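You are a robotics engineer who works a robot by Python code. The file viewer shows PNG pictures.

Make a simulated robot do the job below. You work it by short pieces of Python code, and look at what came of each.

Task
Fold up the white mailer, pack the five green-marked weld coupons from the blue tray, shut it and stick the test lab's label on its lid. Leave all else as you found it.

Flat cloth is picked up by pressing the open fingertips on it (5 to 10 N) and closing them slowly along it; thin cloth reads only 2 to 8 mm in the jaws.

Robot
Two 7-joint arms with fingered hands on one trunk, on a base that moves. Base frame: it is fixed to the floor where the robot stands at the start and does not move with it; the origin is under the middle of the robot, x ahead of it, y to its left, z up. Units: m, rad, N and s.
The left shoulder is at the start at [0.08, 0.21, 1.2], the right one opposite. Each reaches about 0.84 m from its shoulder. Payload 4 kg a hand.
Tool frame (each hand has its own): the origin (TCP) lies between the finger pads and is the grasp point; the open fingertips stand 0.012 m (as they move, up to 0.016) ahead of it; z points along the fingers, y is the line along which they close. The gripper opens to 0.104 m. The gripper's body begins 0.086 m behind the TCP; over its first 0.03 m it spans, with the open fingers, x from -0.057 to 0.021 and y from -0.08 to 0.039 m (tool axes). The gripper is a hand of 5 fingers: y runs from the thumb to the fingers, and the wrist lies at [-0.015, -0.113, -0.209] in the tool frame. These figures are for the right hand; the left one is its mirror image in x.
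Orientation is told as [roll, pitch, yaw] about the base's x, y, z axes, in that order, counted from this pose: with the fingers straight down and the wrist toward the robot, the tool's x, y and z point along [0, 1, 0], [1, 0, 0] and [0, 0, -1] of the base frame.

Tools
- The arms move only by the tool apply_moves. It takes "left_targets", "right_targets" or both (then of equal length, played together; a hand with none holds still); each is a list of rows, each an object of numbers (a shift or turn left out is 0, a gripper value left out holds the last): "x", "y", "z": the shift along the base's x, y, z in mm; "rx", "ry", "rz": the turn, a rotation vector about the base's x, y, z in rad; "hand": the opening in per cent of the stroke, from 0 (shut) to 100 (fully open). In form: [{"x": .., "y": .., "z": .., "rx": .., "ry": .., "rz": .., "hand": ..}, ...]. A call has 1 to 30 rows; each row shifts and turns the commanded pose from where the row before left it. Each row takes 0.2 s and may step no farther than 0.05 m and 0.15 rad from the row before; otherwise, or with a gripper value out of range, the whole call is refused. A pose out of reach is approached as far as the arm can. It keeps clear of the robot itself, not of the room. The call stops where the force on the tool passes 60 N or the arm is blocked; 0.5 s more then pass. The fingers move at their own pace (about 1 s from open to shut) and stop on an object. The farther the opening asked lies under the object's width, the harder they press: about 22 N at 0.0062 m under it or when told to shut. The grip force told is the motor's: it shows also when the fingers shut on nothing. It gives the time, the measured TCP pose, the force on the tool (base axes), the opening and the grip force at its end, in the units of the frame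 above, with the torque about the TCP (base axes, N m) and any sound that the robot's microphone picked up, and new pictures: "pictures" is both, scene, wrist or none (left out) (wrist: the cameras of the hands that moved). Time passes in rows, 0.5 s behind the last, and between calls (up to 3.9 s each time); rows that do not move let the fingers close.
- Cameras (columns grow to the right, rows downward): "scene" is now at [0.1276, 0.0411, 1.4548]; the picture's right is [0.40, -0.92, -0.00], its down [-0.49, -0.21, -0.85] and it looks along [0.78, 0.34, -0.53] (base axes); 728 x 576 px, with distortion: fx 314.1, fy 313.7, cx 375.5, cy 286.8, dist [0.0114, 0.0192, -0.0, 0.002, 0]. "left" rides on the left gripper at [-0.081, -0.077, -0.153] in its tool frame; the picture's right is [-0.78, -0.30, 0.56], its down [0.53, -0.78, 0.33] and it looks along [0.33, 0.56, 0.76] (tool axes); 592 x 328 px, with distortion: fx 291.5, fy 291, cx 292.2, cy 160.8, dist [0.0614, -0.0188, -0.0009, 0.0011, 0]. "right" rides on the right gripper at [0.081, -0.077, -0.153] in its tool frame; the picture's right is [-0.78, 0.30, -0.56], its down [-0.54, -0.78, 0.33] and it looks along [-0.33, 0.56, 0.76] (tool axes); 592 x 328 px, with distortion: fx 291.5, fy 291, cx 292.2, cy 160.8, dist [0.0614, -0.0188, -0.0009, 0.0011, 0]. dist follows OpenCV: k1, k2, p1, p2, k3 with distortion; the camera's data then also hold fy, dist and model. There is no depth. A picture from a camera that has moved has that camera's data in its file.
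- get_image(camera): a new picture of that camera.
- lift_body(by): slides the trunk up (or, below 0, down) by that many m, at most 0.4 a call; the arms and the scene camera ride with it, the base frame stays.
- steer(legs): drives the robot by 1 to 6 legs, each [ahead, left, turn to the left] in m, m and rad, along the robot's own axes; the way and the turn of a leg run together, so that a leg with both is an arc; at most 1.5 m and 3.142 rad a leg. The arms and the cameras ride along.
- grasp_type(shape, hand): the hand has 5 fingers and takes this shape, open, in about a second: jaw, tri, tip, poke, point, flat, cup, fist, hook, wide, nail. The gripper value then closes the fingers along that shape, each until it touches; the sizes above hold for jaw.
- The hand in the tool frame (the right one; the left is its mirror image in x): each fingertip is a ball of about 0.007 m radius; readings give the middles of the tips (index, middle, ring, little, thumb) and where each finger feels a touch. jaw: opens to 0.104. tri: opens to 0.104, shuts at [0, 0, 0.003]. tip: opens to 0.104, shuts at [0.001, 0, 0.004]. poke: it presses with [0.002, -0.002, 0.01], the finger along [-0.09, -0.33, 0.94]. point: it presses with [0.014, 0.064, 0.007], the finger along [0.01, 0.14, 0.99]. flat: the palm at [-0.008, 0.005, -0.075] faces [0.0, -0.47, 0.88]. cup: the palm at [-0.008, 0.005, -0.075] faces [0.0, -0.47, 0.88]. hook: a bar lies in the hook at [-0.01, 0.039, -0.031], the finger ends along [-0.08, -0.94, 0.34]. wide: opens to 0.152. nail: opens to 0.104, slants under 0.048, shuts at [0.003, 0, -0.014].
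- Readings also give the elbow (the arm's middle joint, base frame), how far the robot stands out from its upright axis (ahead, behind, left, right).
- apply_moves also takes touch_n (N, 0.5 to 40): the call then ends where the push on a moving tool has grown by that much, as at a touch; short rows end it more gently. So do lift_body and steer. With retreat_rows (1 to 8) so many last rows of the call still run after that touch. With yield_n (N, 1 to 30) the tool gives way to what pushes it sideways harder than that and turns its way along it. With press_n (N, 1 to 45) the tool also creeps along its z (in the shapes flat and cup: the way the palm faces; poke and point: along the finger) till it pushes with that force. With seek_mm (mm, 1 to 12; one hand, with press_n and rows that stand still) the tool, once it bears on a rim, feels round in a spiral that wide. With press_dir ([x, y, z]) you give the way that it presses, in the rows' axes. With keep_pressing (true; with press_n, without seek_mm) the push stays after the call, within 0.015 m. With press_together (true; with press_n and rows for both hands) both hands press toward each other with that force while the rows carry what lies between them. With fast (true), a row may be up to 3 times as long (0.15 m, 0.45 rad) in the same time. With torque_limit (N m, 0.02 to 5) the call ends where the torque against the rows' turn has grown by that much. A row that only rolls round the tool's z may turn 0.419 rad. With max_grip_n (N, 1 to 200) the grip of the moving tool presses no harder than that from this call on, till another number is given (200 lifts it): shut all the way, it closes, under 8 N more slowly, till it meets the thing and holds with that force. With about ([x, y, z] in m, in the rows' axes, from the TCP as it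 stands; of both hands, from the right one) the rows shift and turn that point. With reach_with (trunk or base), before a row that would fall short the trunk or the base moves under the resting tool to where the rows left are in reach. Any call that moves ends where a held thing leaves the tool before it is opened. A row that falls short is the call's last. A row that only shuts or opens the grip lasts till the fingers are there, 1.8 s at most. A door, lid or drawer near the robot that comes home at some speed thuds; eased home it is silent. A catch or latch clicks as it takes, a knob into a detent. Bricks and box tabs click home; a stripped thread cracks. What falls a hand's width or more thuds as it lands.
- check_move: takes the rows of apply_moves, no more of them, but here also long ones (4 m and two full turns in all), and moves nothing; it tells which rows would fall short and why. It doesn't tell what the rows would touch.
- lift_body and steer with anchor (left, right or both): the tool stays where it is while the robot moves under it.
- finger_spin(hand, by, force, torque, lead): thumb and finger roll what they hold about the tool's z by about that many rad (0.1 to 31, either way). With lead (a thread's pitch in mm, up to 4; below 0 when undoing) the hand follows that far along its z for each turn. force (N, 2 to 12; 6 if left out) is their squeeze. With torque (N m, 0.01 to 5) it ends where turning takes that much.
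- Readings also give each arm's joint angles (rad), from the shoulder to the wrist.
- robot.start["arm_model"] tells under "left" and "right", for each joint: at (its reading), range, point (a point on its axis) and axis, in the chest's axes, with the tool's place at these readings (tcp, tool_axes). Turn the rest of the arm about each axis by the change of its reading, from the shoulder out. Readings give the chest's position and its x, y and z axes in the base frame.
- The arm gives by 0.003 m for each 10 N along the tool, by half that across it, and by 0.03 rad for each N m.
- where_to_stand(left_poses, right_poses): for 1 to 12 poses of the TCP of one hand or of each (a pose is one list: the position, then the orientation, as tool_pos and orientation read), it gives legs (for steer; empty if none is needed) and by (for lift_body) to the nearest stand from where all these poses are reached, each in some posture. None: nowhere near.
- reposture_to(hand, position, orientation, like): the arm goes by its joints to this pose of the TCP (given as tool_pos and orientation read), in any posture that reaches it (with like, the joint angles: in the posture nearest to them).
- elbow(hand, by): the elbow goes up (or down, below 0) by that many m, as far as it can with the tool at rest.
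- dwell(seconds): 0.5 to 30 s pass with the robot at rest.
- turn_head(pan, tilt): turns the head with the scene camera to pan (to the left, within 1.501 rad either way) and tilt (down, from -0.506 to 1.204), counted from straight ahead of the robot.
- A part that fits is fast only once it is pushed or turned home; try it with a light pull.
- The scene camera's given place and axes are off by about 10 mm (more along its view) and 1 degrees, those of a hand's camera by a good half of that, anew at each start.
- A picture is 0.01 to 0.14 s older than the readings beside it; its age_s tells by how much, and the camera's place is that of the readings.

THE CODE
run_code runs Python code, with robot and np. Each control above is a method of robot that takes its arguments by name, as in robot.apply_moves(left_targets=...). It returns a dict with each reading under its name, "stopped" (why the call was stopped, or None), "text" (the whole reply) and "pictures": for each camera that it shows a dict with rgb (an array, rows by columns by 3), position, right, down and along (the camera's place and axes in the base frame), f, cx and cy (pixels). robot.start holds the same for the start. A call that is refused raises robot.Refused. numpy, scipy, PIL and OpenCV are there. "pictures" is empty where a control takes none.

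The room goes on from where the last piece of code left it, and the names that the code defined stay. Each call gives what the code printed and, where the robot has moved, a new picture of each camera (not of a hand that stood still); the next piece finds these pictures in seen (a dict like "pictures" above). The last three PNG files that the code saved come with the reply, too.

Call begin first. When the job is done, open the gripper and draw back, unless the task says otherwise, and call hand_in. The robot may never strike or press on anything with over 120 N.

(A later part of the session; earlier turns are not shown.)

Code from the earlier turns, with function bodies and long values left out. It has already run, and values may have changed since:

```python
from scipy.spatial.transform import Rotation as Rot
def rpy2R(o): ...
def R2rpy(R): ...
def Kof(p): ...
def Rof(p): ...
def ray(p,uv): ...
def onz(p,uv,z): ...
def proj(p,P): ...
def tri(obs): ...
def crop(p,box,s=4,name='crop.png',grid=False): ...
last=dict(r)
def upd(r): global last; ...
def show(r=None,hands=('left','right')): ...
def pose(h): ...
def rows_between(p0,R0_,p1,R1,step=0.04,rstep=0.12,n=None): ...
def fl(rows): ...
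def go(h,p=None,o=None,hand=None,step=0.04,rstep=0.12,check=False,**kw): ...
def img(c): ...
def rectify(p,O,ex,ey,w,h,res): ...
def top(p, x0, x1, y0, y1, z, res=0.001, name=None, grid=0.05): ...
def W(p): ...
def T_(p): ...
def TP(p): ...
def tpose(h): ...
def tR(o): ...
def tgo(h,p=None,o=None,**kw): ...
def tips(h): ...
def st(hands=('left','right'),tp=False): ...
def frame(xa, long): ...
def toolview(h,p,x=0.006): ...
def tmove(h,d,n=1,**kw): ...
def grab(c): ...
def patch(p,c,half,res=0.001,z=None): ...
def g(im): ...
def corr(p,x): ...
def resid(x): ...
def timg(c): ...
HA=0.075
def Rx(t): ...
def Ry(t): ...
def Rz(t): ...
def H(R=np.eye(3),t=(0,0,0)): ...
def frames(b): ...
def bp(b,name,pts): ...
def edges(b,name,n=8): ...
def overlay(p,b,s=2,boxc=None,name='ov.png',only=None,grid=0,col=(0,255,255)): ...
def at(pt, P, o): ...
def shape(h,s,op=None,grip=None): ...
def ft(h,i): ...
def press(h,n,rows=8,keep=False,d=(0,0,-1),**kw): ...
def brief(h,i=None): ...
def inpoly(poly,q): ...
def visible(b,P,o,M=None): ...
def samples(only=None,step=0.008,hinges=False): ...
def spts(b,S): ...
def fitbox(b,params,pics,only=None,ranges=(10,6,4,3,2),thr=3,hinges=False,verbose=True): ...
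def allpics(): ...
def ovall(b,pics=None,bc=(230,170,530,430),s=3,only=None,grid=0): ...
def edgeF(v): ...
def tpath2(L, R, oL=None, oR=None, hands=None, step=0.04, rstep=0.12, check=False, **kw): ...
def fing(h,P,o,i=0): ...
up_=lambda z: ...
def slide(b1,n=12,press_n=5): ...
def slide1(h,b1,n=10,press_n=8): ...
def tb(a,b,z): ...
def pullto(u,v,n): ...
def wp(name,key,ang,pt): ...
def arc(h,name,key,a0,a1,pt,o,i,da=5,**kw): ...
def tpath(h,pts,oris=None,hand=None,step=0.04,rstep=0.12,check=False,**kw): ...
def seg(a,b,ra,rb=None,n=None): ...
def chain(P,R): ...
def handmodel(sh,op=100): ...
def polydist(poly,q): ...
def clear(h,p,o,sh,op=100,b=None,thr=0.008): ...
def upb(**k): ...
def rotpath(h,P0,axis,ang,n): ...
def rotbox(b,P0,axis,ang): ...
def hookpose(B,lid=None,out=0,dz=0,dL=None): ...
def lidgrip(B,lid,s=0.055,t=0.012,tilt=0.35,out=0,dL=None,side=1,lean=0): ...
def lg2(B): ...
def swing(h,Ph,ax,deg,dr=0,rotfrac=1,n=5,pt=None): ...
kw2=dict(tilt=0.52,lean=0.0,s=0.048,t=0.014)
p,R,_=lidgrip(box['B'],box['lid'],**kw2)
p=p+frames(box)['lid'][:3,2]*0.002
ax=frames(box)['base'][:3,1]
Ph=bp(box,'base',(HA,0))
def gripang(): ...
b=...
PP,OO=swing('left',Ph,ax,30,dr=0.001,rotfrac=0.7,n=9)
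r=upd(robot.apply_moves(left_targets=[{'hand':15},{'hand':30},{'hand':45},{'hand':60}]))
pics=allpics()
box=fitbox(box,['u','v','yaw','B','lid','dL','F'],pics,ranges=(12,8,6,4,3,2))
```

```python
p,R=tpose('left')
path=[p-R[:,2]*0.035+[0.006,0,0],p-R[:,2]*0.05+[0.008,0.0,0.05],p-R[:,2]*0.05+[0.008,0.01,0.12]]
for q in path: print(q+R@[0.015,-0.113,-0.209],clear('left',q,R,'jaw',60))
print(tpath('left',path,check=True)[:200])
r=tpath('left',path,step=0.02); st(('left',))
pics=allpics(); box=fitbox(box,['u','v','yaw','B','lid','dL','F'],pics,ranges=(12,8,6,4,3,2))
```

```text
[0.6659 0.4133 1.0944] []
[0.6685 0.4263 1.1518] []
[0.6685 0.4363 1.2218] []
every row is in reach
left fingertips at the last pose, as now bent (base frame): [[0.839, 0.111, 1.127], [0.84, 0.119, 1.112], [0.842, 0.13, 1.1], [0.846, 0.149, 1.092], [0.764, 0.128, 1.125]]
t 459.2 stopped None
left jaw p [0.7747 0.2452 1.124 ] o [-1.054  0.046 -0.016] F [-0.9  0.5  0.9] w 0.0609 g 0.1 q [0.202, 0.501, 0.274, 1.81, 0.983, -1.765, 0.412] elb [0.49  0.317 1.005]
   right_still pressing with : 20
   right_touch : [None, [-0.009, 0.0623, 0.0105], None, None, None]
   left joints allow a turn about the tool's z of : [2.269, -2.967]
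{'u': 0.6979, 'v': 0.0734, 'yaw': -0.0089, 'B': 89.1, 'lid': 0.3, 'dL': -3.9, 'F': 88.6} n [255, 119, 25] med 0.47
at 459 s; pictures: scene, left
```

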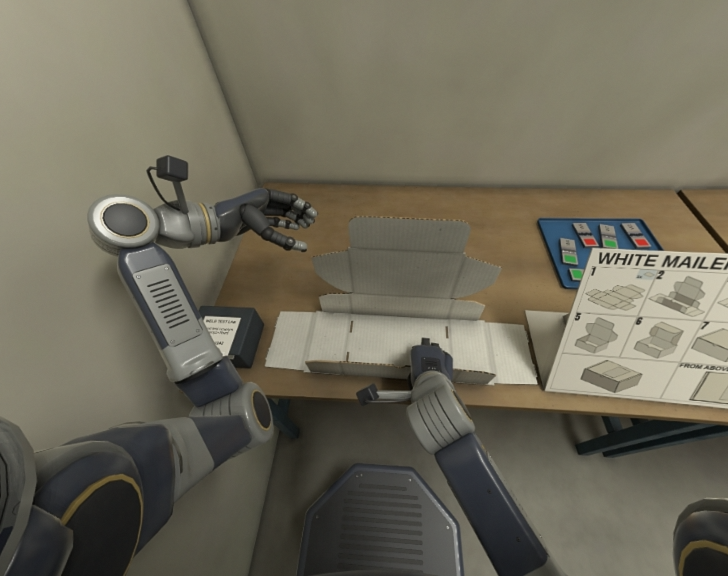

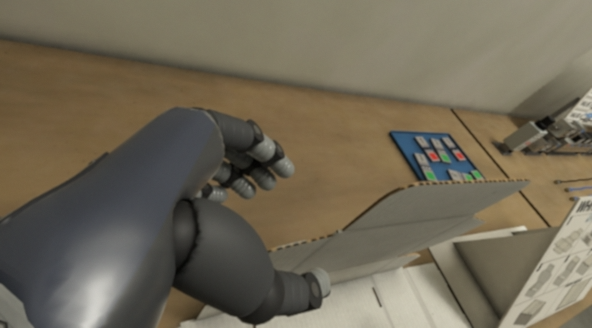

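```python
TIP={'point':np.array([0.0137,0.0647,0.0]),'poke':np.array([0.003,0.001,0.0035])}
def tipL(sh,h): return TIP[sh]*([1,1,1] if h=='right' else [-1,1,1])
def earpose(h,ear,ang,o,t=0.056,z=0.055,off=0.009,sh='point'):
    s=1 if ear[-1]=='L' else -1
    b=upb(**{ear:ang}); P=bp(b,ear,((-z if ear[1]=='F' else z),s*t,-off))
    return at(tipL(sh,h),P,o),o,b
def oBL(a): return [np.interp(a,[0,60,120],[-0.15,-0.1,-0.1]),np.interp(a,[0,120],[-0.1,-0.05]),np.interp(a,[0,70,120],[-1.5,-0.85,-0.6])]
for a in (-15,0,30,60,90,120):
    p,o,b=earpose('left','eBL',a,oBL(a)); b['eBL']=max(a,0); print(a,np.round(p+tR(o)@[0.015,-0.113,-0.209],3),clear('left',p,o,'point',b=b,thr=0.01))
def oFL(a): return [np.interp(a,[0,60,120],[-0.1,-0.3,-0.4]),np.interp(a,[0,120],[-0.1,-0.1]),np.interp(a,[0,70,120],[-0.2,-0.6,-0.7])]
for a in (-15,0,30,60,90,120):
    p,o,b=earpose('left','eFL',a,oFL(a)); b['eFL']=max(a,0); b['eBL']=90; print(a,np.round(p+tR(o)@[0.015,-0.113,-0.209],3),clear('left',p,o,'point',b=b,thr=0.01))
```

```text
-15 [0.844 0.438 1.09 ] []
0 [0.83  0.442 1.09 ] [('index', 'eBL', 1)]
30 [0.739 0.44  1.095] [('index', 'eBL', 0)]
60 [0.658 0.406 1.099] [('index', 'eBL', 0)]
90 [0.613 0.361 1.101] [('index', 'eBL', 1)]
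120 [0.594 0.312 1.104] [('index', 'eBL', 1)]
-15 [0.416 0.326 1.093] []
0 [0.43  0.33  1.093] [('index', 'eFL', 1)]
30 [0.485 0.376 1.088] [('index', 'eFL', 0)]
60 [0.545 0.4   1.081] [('index', 'eFL', 1)]
90 [0.581 0.391 1.076] [('index', 'eFL', 1)]
120 [0.596 0.374 1.071] [('index', 'eFL', 1)]
at 459 s; pictures: none, as the robot has not moved
```

```python
shape('left','point'); print(last['left_fingertips'])
o=oBL(0); pS,_,_=earpose('left','eBL',0,o,off=0.035)
path=[pS+up_(0.20),pS+up_(0.1),pS]
for q in path: print(np.round(q+tR(o)@[0.015,-0.113,-0.209],3),clear('left',q,o,'point',thr=0.01))
p,R=tpose('left')
for t in (0.25,0.5,0.75):
    Rm=Rot.from_rotvec(Rot.from_matrix(tR(o)@R.T).as_rotvec()*t).as_matrix()@R; q=p+(path[0]-p)*t
    print(np.round(q+Rm@[0.015,-0.113,-0.209],3),clear('left',q,Rm,'point',thr=0.01))
HP=[earpose('left','eBL',a,oBL(a)) for a in range(0,121,20)]
print(tpath('left',path+[x[0] for x in HP],[o]*3+[x[1] for x in HP],check=True,step=0.3,rstep=2)[:500])
```

```text
[[-0.0139, 0.063, 0.0003], [0.0095, -0.0082, -0.0516], [0.0251, -0.0106, -0.0586], [0.0372, -0.0107, -0.0606], [-0.0177, 0.0343, -0.0268]]
[0.856 0.442 1.29 ] []
[0.856 0.442 1.19 ] []
[0.856 0.442 1.09 ] []
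[0.727 0.463 1.227] []
[0.782 0.472 1.244] [('wrist', 'wall', 8)]
[0.827 0.464 1.267] []
every row is in reach
left fingertips at the last pose, as now bent (base frame): [[0.736, 0.055, 0.909], [0.703, 0.126, 0.955], [0.711, 0.14, 0.96], [0.719, 0.148, 0.961], [0.713, 0.074, 0.935]]
at 461 s; pictures: scene, left
```

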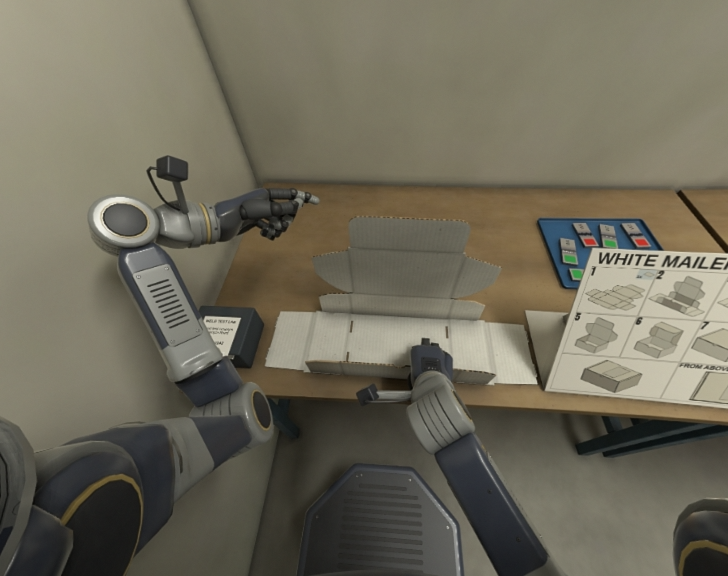

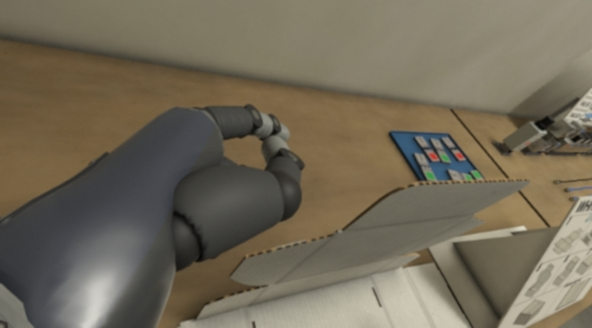

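```python
def WR(h): return np.array([-0.015 if h=='right' else 0.015,-0.113,-0.209])
def wpath(h,p1,o1,start=None):
    p,R=start or tpose(h); R1=tR(o1); w0=p+R@WR(h); w1=np.array(p1)+R1@WR(h)
    rv=Rot.from_matrix(R1@R.T).as_rotvec(); n=max(1,int(np.ceil(np.linalg.norm(rv)/0.1)),int(np.ceil(np.linalg.norm(w1-w0)/0.03)))
    O=[Rot.from_rotvec(rv*t).as_matrix()@R for t in np.linspace(0,1,n+1)[1:]]
    P=[w0+(w1-w0)*t-Rm@WR(h) for t,Rm in zip(np.linspace(0,1,n+1)[1:],O)]
    return P,O
def pathclear(h,P,O,sh,op=100,b=None,thr=0.008):
    worst={}
    for p,o in zip(P,O):
        for n,k,d in clear(h,p,o,sh,op,b,thr): worst[n,k]=min(d,worst.get((n,k),99))
    return worst
P_,O_=wpath('left',path[0],o); print(pathclear('left',P_,O_,'point'))
r=tpath('left',P_,O_); st(('left',))
r=tpath('left',path[1:],[o]*2,step=0.025); st(('left',),True)
```

```text
{}
t 465.0 stopped None
left point p [0.8196 0.3071 1.1001] o [-0.151 -0.1   -1.501] F [ 0.1 -0.3 -0.5] w 0.0959 g 0.0 q [0.602, 1.229, -0.747, 0.963, 1.569, -1.887, -1.121] elb [0.585 0.47  1.166]
   right_still pressing with : 20
   right_touch : [None, [-0.009, 0.0626, 0.011], None, None, None]
   left joints allow a turn about the tool's z of : [0.524, -3.84]
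t 467.9 stopped None
left point p [0.8184 0.3042 0.8966] o [-0.152 -0.102 -1.501] F [-0.1 -0.6 -0.9] w 0.0959 g 0.1 q [0.571, 0.96, -0.871, 0.728, 1.429, -1.611, -1.506] elb [0.553 0.441 1.097]
[[0.8091 0.2422 0.9053]
 [0.8356 0.318  0.9508]
 [0.8511 0.3208 0.9535]
 [0.8633 0.3232 0.9555]
 [0.8069 0.2754 0.9294]]
   right_still pressing with : 20
   right_touch : [None, [-0.0098, 0.062, 0.0108], None, None, None]
   left joints allow a turn about the tool's z of : [0.524, -3.142]
at 468 s; pictures: scene, left
```

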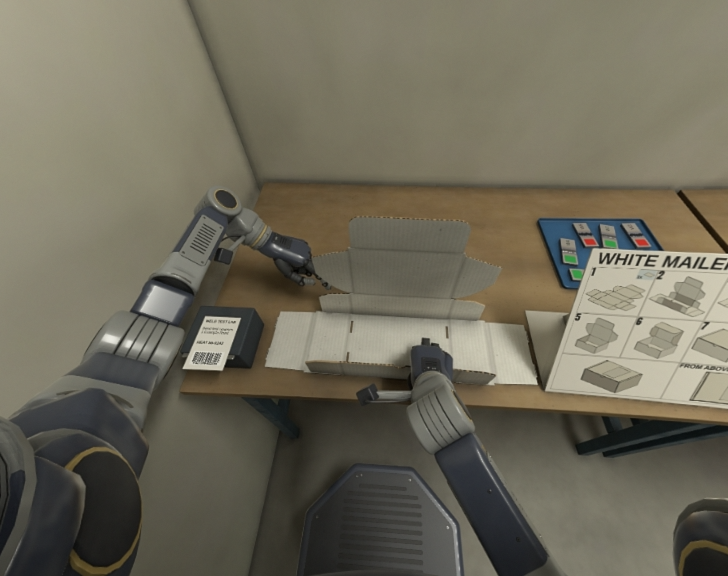

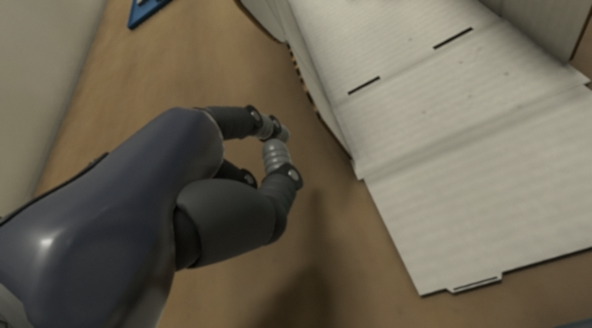

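```python
r=upd(robot.elbow(hand='left',by=-0.04)); print(T_(r['left_elbow']),r['left_joint angles'])
def runposes(h,HP,chunk=4,i=0,**kw):
    for k in range(0,len(HP),chunk):
        r=tpath(h,[x[0] for x in HP[k:k+chunk]],[x[1] for x in HP[k:k+chunk]],**kw)
        e=T_(r[h+'_elbow']); print('tip',tips(h)[i],'F',np.round(T_(r[h+'_contact_force']),1),'elb',np.round(e,3),'touch',[j for j,x in enumerate(r.get(h+'_touch') or []) if x])
        if r['stopped'] or e[1]>0.455: print('HALT'); return False
    return True
HP=[earpose('left','eBL',a,oBL(a)) for a in range(0,121,8)]
runposes('left',HP)
pics=allpics(); b=fitbox(upb(eBL=118),['u','v','yaw','B','lid','eBL'],pics)
ovall(b,pics,(220,140,560,440))
```

```text
[0.5561 0.396  1.0731] [0.422, 0.873, -0.391, 0.728, 1.038, -1.747, -1.557]
tip [0.7604 0.2437 0.9087] F [-0.1 -0.1  0.4] elb [0.476 0.379 1.014] touch [0]
tip [0.7315 0.2257 0.9049] F [ 0.5  1.4 -0.5] elb [0.402 0.332 0.983] touch [0]
tip [0.7177 0.1961 0.9095] F [ 0.4 -0.   0.1] elb [0.348 0.3   0.98 ] touch [0]
tip [0.7208 0.1675 0.9068] F [-0.2  0.7 -0.6] elb [0.321 0.288 0.983] touch [0]
{'u': 0.6963, 'v': 0.0734, 'yaw': -0.0019, 'B': 88.2, 'lid': 3.8, 'eBL': 117.2} n [219, 45, 29] med 0.5
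at 475 s; pictures: scene, left, ov.png
```

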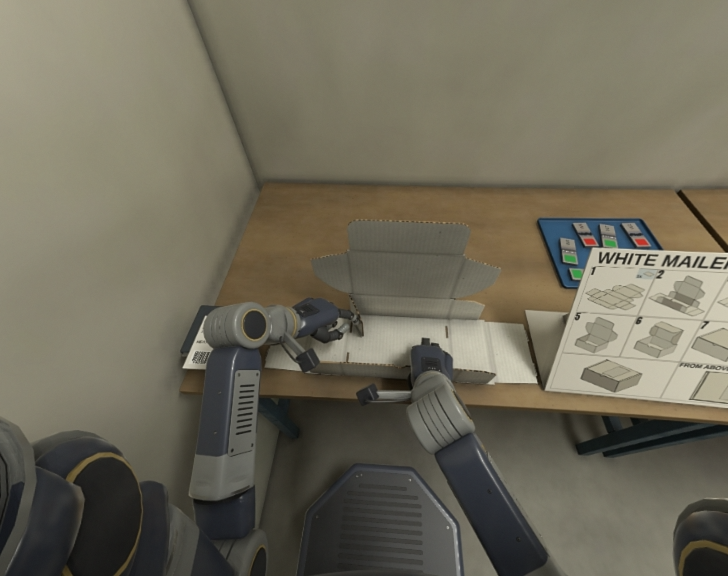

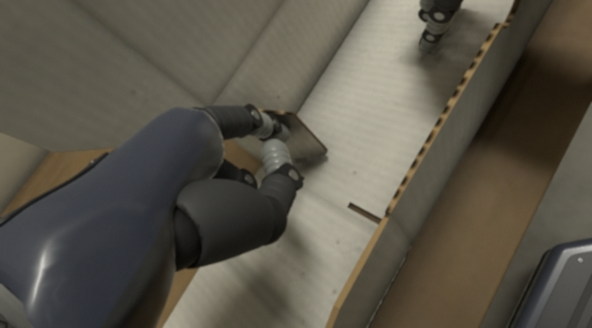

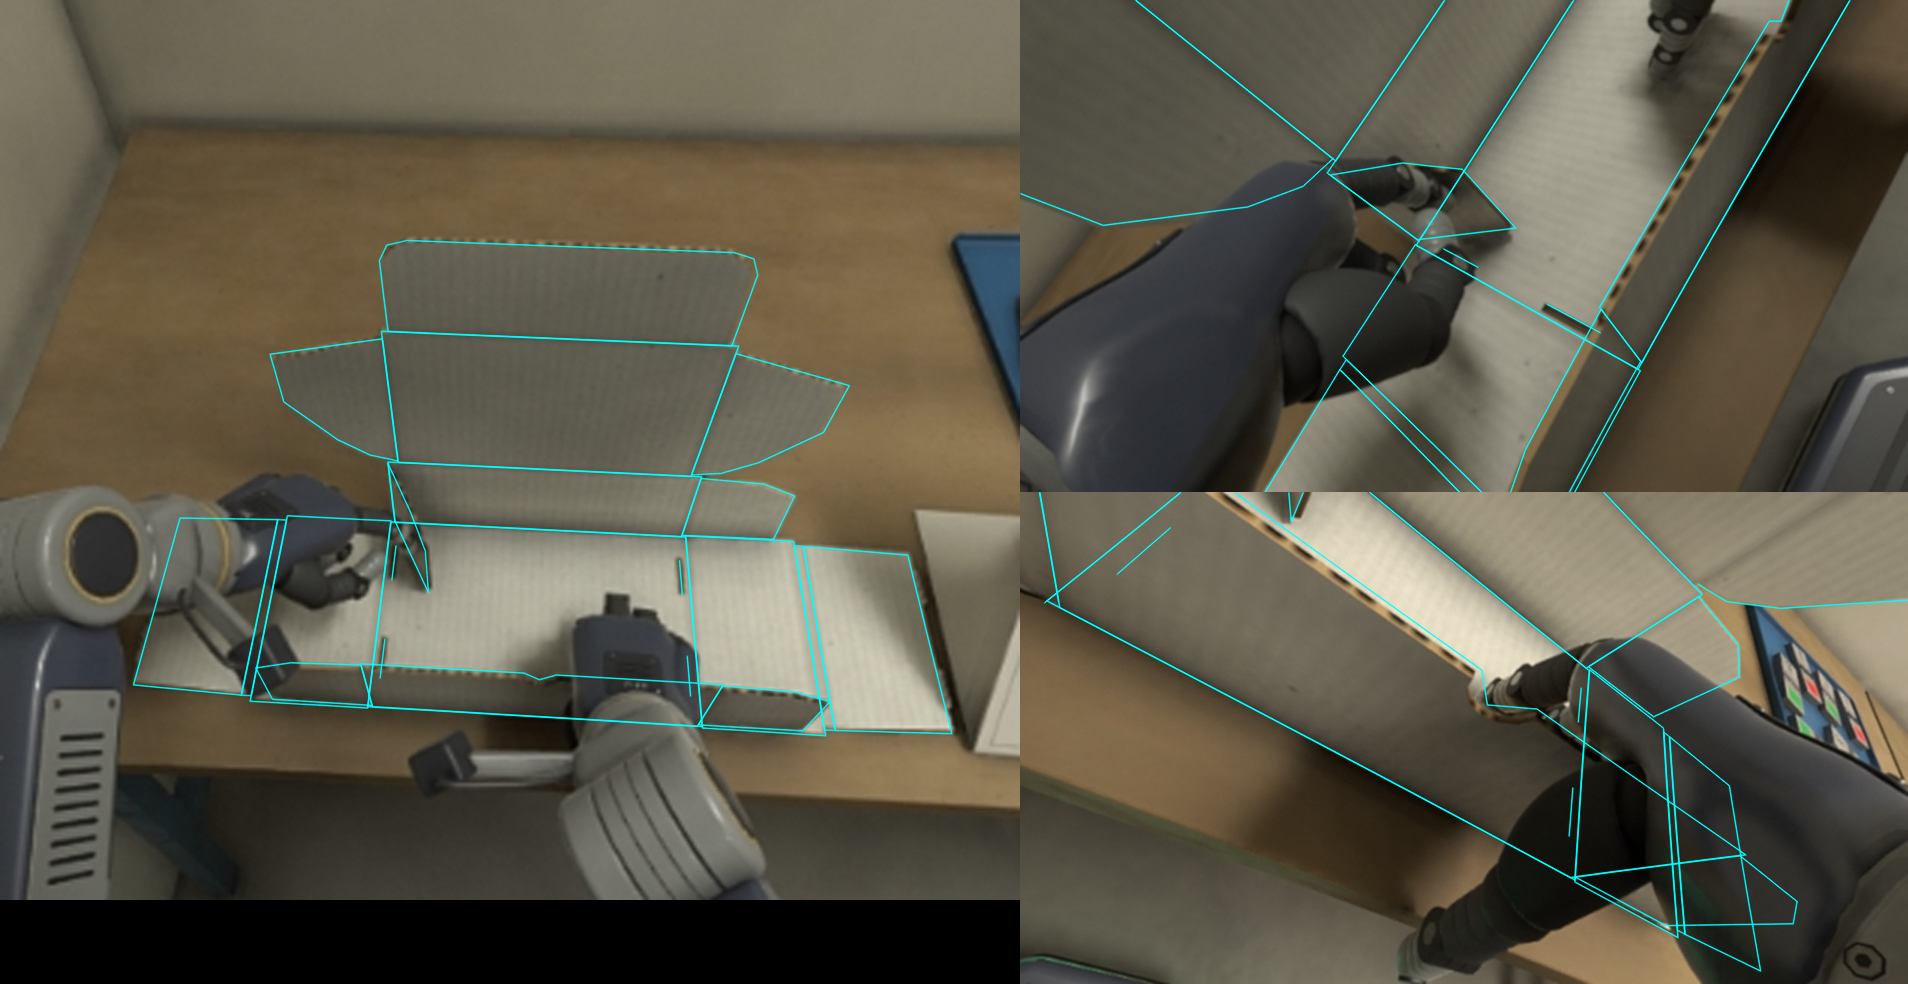

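```python
HP=[earpose('left','eBL',a,oBL(120)) for a in (110,100,90,80,70)]
runposes('left',HP,5)
r=tmove('left',[0,0.005,0.06],3)
pics=allpics(); box['eBL']=88; box=fitbox(box,['u','v','yaw','B','lid','eBL','F'],pics)
def oFL(a): return [np.interp(a,[0,60,120],[-0.1,-0.2,-0.3]),np.interp(a,[0,120],[0.0,-0.05]),np.interp(a,[0,70,120],[-0.75,-0.8,-0.85])]
for a in (-15,0,30,60,90,120):
    p,o,b=earpose('left','eFL',a,oFL(a)); b['eFL']=max(a,0); print(a,np.round(p+tR(o)@WR('left'),3),clear('left',p,o,'point',b=b,thr=0.008))
ovall(box,pics,(220,140,560,440))
```

```text
tip [0.7227 0.2155 0.9055] F [ 0.3 -0.1  0.1] elb [0.335 0.288 0.979] touch []
{'u': 0.6973, 'v': 0.0741, 'yaw': -0.001, 'B': 87.1, 'lid': 2.6, 'eBL': 77.7, 'F': 86.8} n [253, 78, 33] med 0.42
-15 [0.5   0.396 1.111] []
0 [0.514 0.4   1.111] [('index', 'eFL', -1)]
30 [0.552 0.408 1.108] [('index', 'eFL', 0)]
60 [0.585 0.401 1.104] [('index', 'eFL', 0)]
90 [0.607 0.385 1.099] [('index', 'eFL', 1)]
120 [0.616 0.366 1.092] [('index', 'eFL', 0)]
at 477 s; pictures: scene, left, ov.png
```

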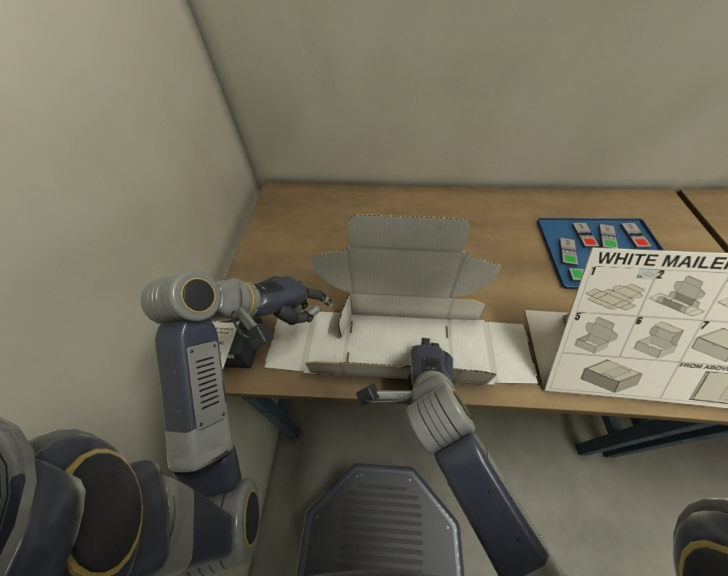

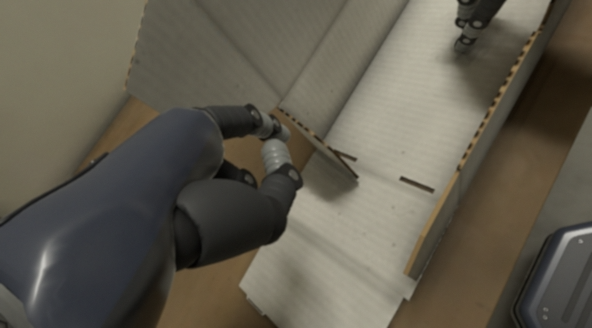

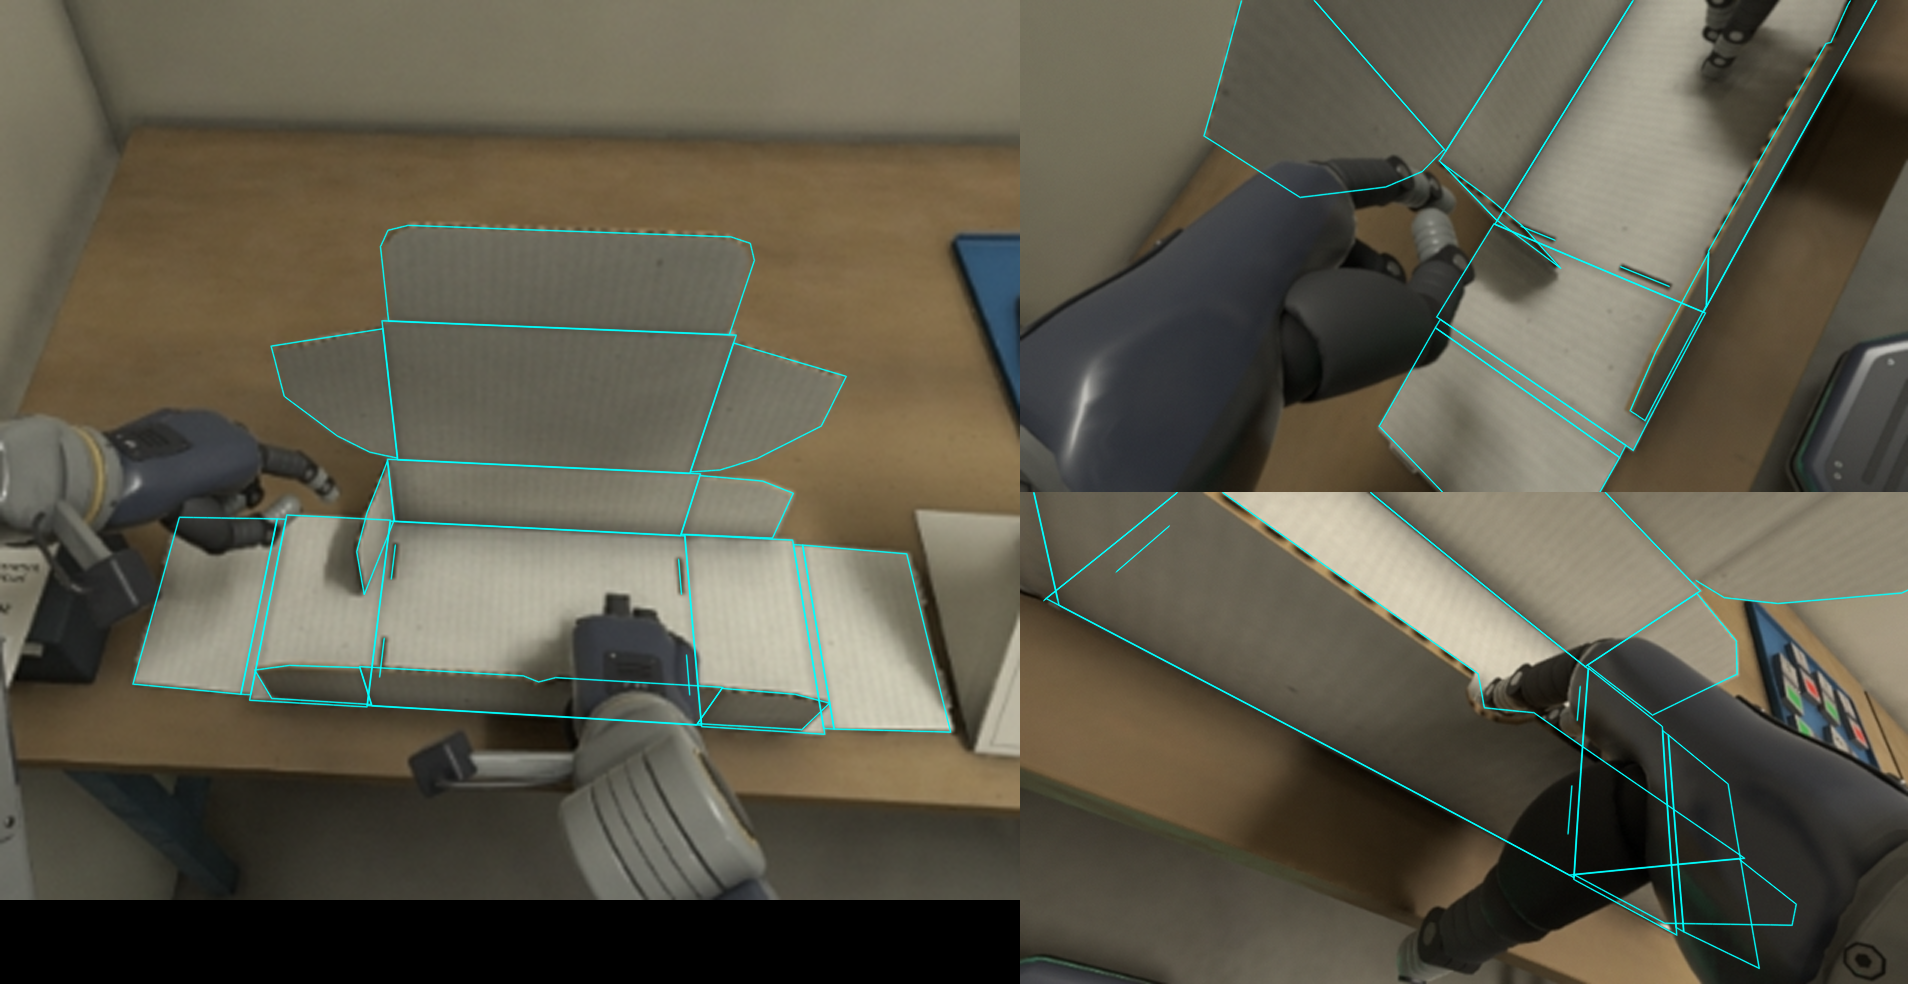

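```python
p,o,_=earpose('left','eBL',68,oBL(120)); r=tpath('left',[p],[o],step=0.02)
HP=[earpose('left','eBL',a,oBL(120)) for a in (80,90,100,110,117,124,130)]
print(clear('left',HP[-1][0],HP[-1][1],'point',b=HP[-1][2]))
runposes('left',HP,7)
HP=[earpose('left','eBL',a,oBL(120)) for a in (120,110,100,90,80,70)]
runposes('left',HP,6)
r=tmove('left',[0,0.005,0.06],3)
pics=allpics(); box['eBL']=88; box=fitbox(box,['u','v','yaw','B','lid','eBL','F'],pics)
p,o,_=earpose('left','eFL',0,oFL(0),off=0.028)
P_,O_=wpath('left',p+up_(0.06),o); print(pathclear('left',P_,O_,'point'))
r=tpath('left',P_+[p],O_+[o],step=0.02); st(('left',))
HP=[earpose('left','eFL',a,oFL(a)) for a in np.linspace(0,130,18)]
if runposes('left',HP,6):
    runposes('left',[earpose('left','eFL',a,oFL(120)) for a in (120,110,100,90,80,70)],6)
    r=tmove('left',[0,0.005,0.06],3)
pics=allpics(); box['eFL']=88; box=fitbox(box,['u','v','yaw','B','lid','eBL','eFL','F'],pics)
ovall(box,pics,(220,140,560,440))
```

```text
[('index', 'eBL', 1)]
tip [0.7231 0.1602 0.9085] F [-1.1  0.   0.4] elb [0.322 0.289 0.982] touch [0]
tip [0.7244 0.2138 0.9086] F [ 0.5 -0.   0.4] elb [0.335 0.293 0.981] touch []
{'u': 0.6969, 'v': 0.0738, 'yaw': -0.0023, 'B': 84.4, 'lid': 3.4, 'eBL': 84.3, 'F': 87.5} n [260, 78, 31] med 0.35
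{}
t 485.9 stopped None
left point p [0.5528 0.2957 0.9058] o [-0.097  0.    -0.75 ] F [-0.2  1.   0.3] w 0.0 g 0.1 q [0.745, -0.328, -0.077, 2.208, 0.646, -1.805, -1.206] elb [0.277 0.223 1.002]
   right_still pressing with : 20
   right_touch : [None, [-0.0087, 0.0622, 0.0109], None, None, None]
   left joints allow a turn about the tool's z of : [0.349, -0.175]
tip [0.6441 0.2442 0.9063] F [-3.5  2.8  0.1] elb [0.326 0.273 0.985] touch [0]
tip [0.6776 0.1982 0.9109] F [-0.1  3.7  0.4] elb [0.345 0.295 0.98 ] touch [0]
tip [0.6662 0.1616 0.9077] F [0.4 0.6 0.9] elb [0.338 0.293 0.98 ] touch [0]
tip [0.6669 0.2148 0.9092] F [ 0.7  0.7 -1.4] elb [0.356 0.299 0.98 ] touch []
{'u': 0.7029, 'v': 0.0694, 'yaw': -0.1128, 'B': 83.9, 'lid': 3.3, 'eBL': 84.6, 'eFL': 94.3, 'F': 79.3} n [254, 87, 37] med 0.36
at 495 s; pictures: scene, left, ov.png
```

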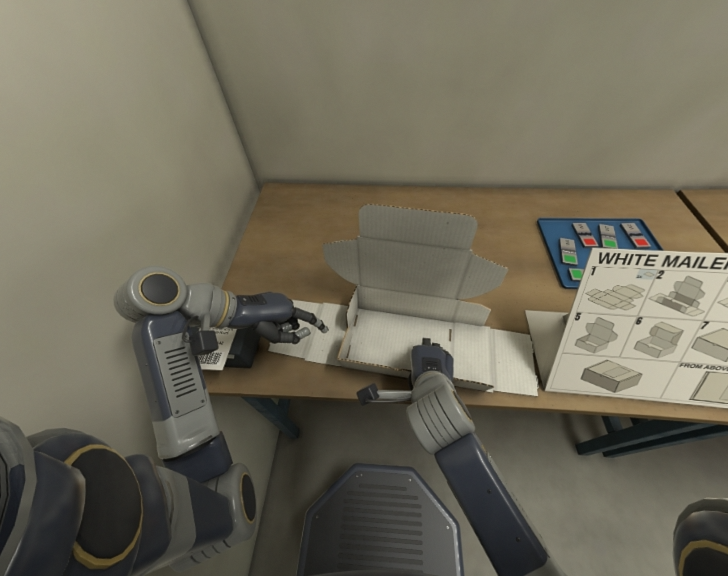

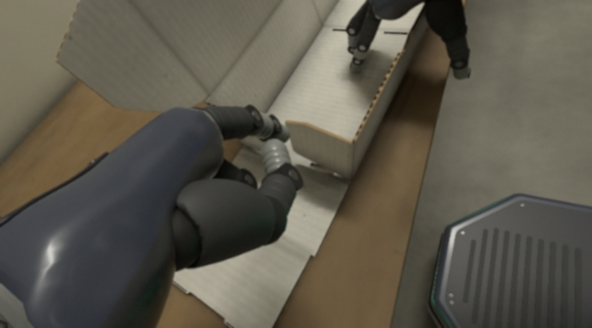

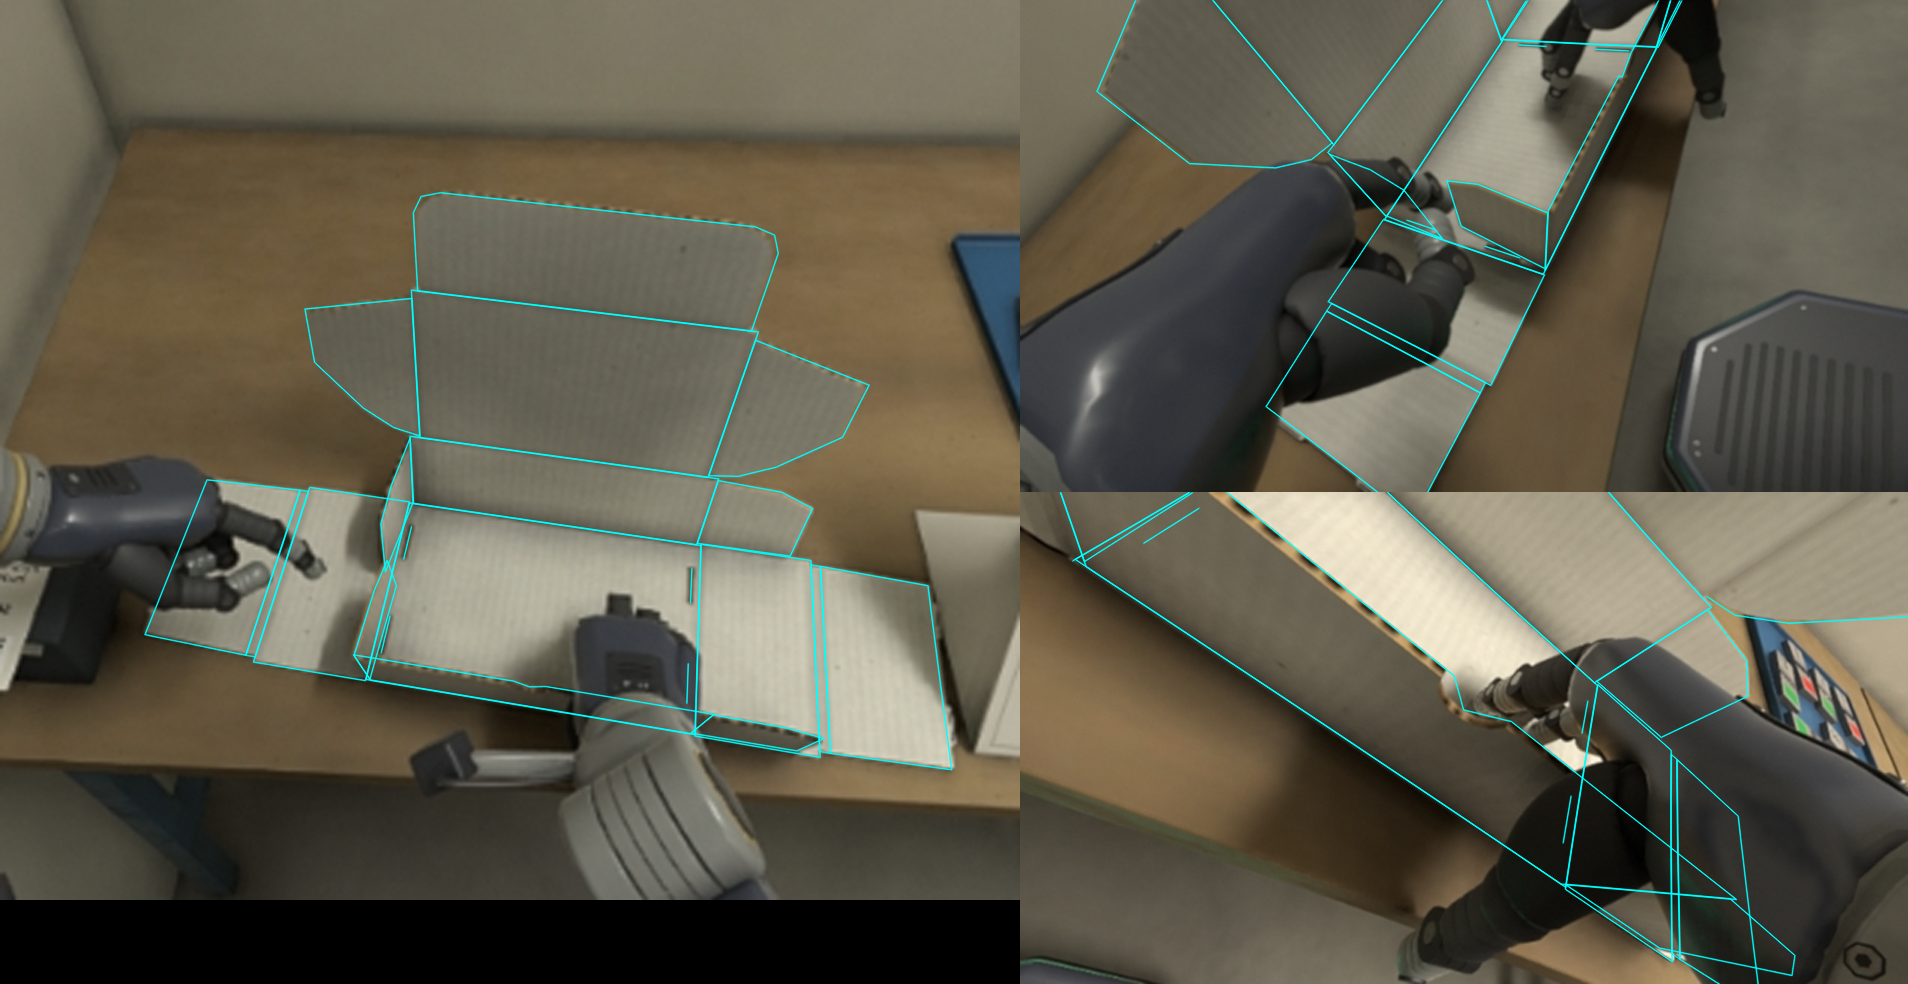

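```python
r=tgo('left',[0.62,0.33,1.0],[0,-0.2,-0.4])
shape('left','nail',42)
r=tmove('right',[0,0,0.06],4)
shape('right','jaw',45)
pics=allpics(); box=fitbox(box,['u','v','yaw','B','lid','F'],pics)
oR=[0,-np.radians(90-box['F'])*0.6,box['yaw']]
G=bp(box,'F',(-0.060,0.02,0.003)); print(clear('right',G,oR,'jaw',45))
r=tpath('right',[G+up_(0.01),G],[oR]*2,step=0.02)
r=upd(robot.apply_moves(right_targets=[{'hand':0}],max_grip_n=10)); brief('right',4)
pics=allpics(); box=fitbox(box,['u','v','yaw','B','lid','F'],pics)
def carry(h,b0,b1,n=10):
    G=np.linalg.inv(frames(b0)['F'])@H(tpose(h)[1],tpose(h)[0]); P=[];O=[]
    for t in np.linspace(0,1,n+1)[1:]:
        b={k:b0[k]*(1-t)+b1[k]*t for k in b0}; M=frames(b)['F']@G; P.append(M[:3,3]);O.append(M[:3,:3])
    return P,O
b1=upb(u=0.725,v=0.075,yaw=0.0)
b1=rotbox(b1,bp(b1,'base',(HA,0)),[0,1,0],0.22); b1['F']=box['F']-2
P_,O_=carry('right',box,b1,12); print(P_[-1],R2rpy(O_[-1]))
r=tpath('right',P_,O_); brief('right',4)
pics=allpics(); b1=fitbox(b1,['u','v','z','yaw','pitch','roll','B','lid','F'],pics,ranges=(12,8,6,4,3,2))
ovall(b1,pics,(220,140,560,440))
```

```text
{'u': 0.7036, 'v': 0.0703, 'yaw': -0.1152, 'B': 83.9, 'lid': 3.4, 'F': 80.2} n [258, 111, 63] med 0.28
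[]
right p [0.6252 0.0976 0.9122] tip [0.6152 0.0991 0.9086] F [0.6 0.2 0.5] touch [[0.0067, -0.0017, 0.0035], None, [-0.0285, -0.0025, 0.0008], None, [0.0, -0.0047, 0.0028]] 
{'u': 0.7032, 'v': 0.0704, 'yaw': -0.1179, 'B': 83.8, 'lid': 3.3, 'F': 82.9} n [268, 108, 76] med 0.26
[0.6591 0.0929 0.945 ] [-0.0022  0.0821 -0.0011]
right p [0.659  0.0948 0.9463] tip [0.651  0.0958 0.9437] F [-0.3 -0.3 -0.9] touch [[0.0072, 0.0008, 0.0047], [-0.0093, -0.0016, 0.0026], [-0.0272, -0.0032, -0.0006], None, [0.0, -0.0035, 0.0037]] 
{'u': 0.7181, 'v': 0.0702, 'z': 0.869, 'yaw': -0.1142, 'pitch': 0.2254, 'roll': 0.0012, 'B': 82.0, 'lid': 4.0, 'F': 86.9} n [248, 92, 69] med 0.27
at 508 s; pictures: scene, right, left, ov.png
```

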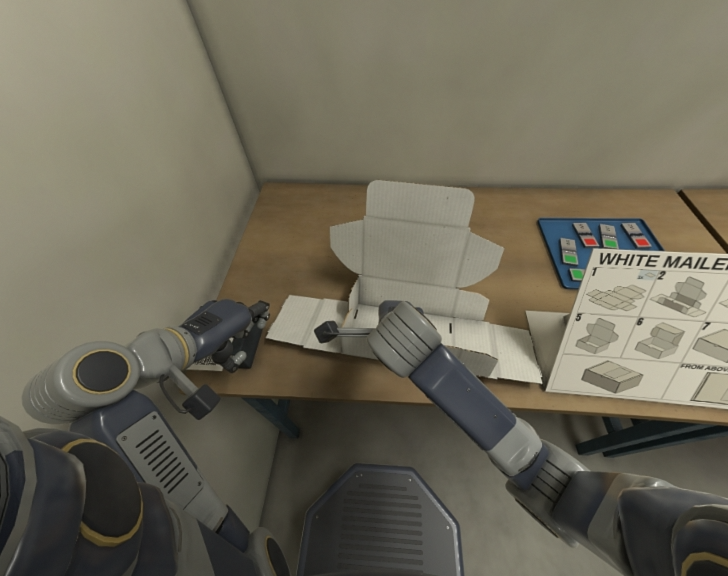

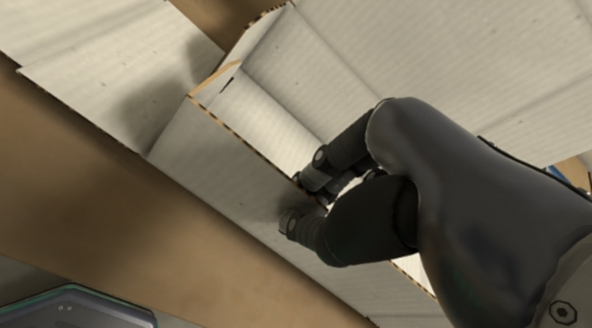

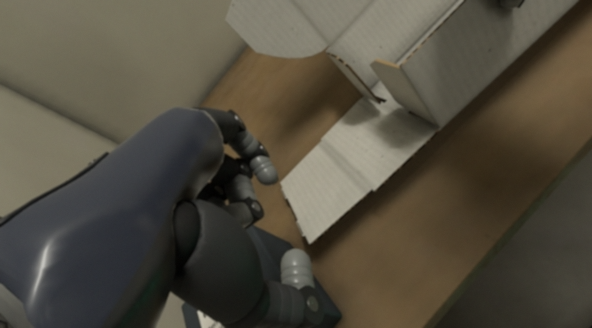

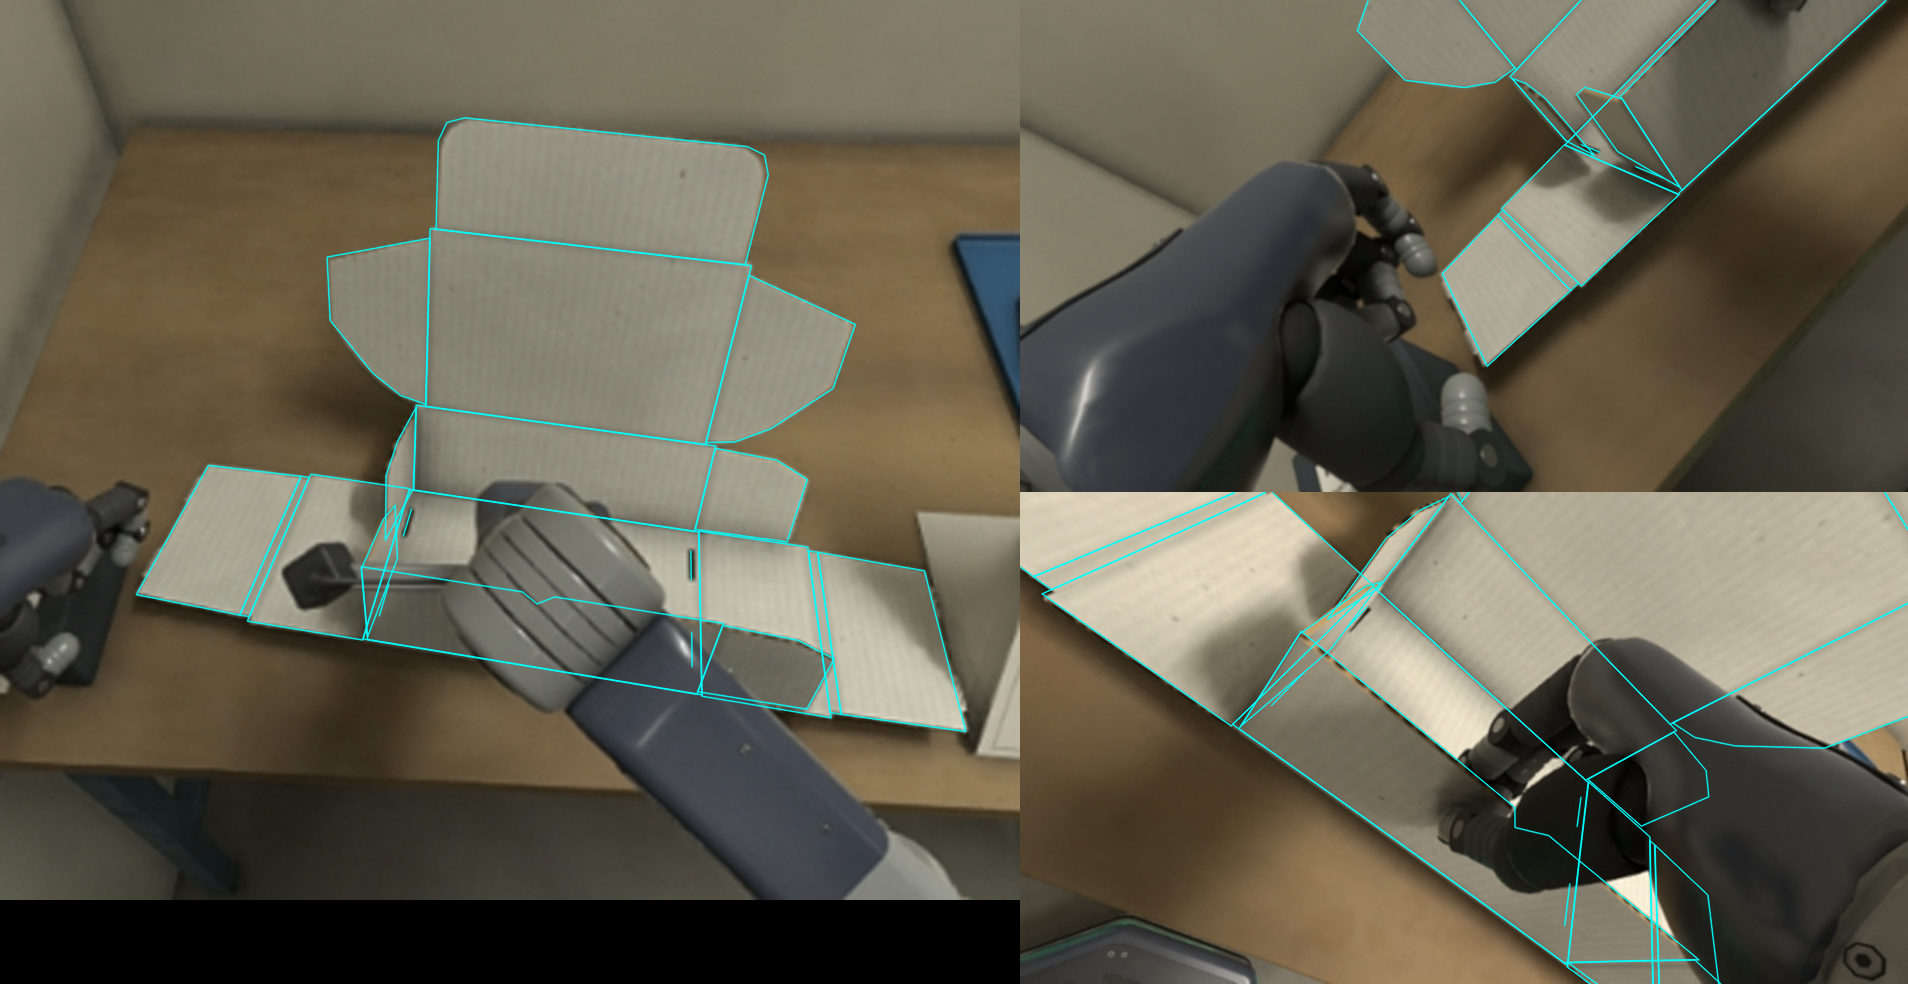

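```python
p,R=tpose('right')
r=tpath('right',[p+[0,0.004,0]],[Rz(0.16)@R],rstep=0.03); brief('right',4)
pics=allpics(); b1['yaw']=-0.04; b1=fitbox(b1,['u','v','z','yaw','pitch','roll','B','lid','F'],pics,ranges=(14,12,8,6,4,3,2))
print(bp(b1,'iL',[(-0.069,0.078),(0.069,0.078)]),bp(b1,'iR',[(-0.069,-0.078),(0.069,-0.078)]))
```

```text
right p [0.6597 0.0988 0.9454] tip [0.6509 0.0982 0.9429] F [ 0.3 -0.8 -0.5] touch [[0.0083, 0.0008, 0.0047], [-0.0105, -0.0024, 0.0016], None, None, [-0.0006, -0.0047, 0.0032]] 
{'u': 0.7238, 'v': 0.0742, 'z': 0.8646, 'yaw': -0.0074, 'pitch': 0.162, 'roll': -0.0005, 'B': 81.2, 'lid': 4.2, 'F': 86.6} n [251, 94, 66] med 0.3
[[0.6578 0.3585 0.8756]
 [0.794  0.3575 0.8533]] [[ 0.6537 -0.2091  0.8758]
 [ 0.7899 -0.2101  0.8536]]
at 510 s; pictures: scene, right
```

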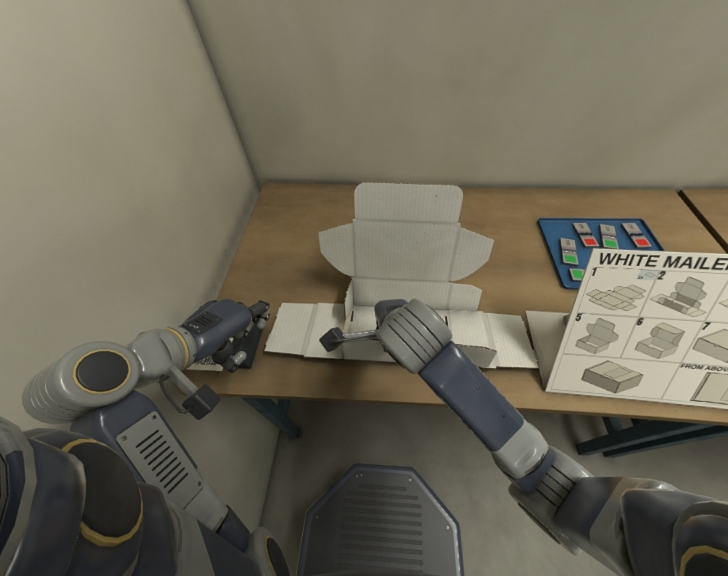

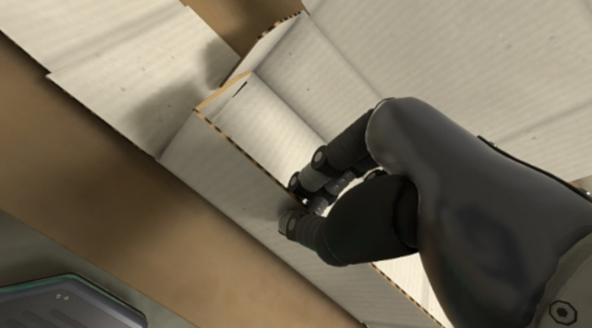

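```python
r=upd(robot.apply_moves(right_targets=[{'z':3},{'z':3}],max_grip_n=14)); brief('right',4)
pics=allpics(); b1=fitbox(b1,['u','v','z','yaw','pitch','roll','B','lid','F'],pics,ranges=(8,6,4,3,2))
oL=[0,-0.42,-0.12]
Pt=bp(b1,'iL',(-0.054,0.038)); print(Pt); Pt[2]=0.8645
path=[Pt+[-0.05,0,0.06],Pt+[-0.04,0,0],Pt]
P_,O_=wpath('left',fing('left',path[0],oL,4),oL); print(pathclear('left',P_,O_,'nail',42,b1))
for P in path: print(clear('left',fing('left',P,oL,4),oL,'nail',42,b1))
print(tpath('left',P_+[fing('left',P,oL,4) for P in path[1:]],O_+[oL]*2,check=True)[:300])
```

```text
right p [0.6584 0.0999 0.9499] tip [0.6494 0.099  0.947 ] F [0.3 0.1 0.2] touch [[0.0057, 0.0001, 0.0045], [-0.0101, -0.001, 0.002], [-0.0269, -0.0027, -0.0004], None, [-0.0001, -0.003, 0.0029]] 
{'u': 0.723, 'v': 0.0772, 'z': 0.866, 'yaw': 0.0546, 'pitch': 0.1958, 'roll': 0.0045, 'B': 81.2, 'lid': 3.1, 'F': 87.3} n [248, 90, 67] med 0.26
[0.6571 0.3177 0.8776]
{}
[]
[('index', 'iL', 5), ('middle', 'iL', 4), ('thumb', 'table', 3)]
[('thumb', 'iL', 0), ('thumb', 'table', 3)]
every row is in reach
left fingertips at the last pose, as now bent (base frame): [[0.75, 0.2, 0.887], [0.711, 0.221, 0.904], [0.709, 0.238, 0.909], [0.708, 0.25, 0.915], [0.697, 0.214, 0.863]]
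at 510 s; pictures: scene, right
```

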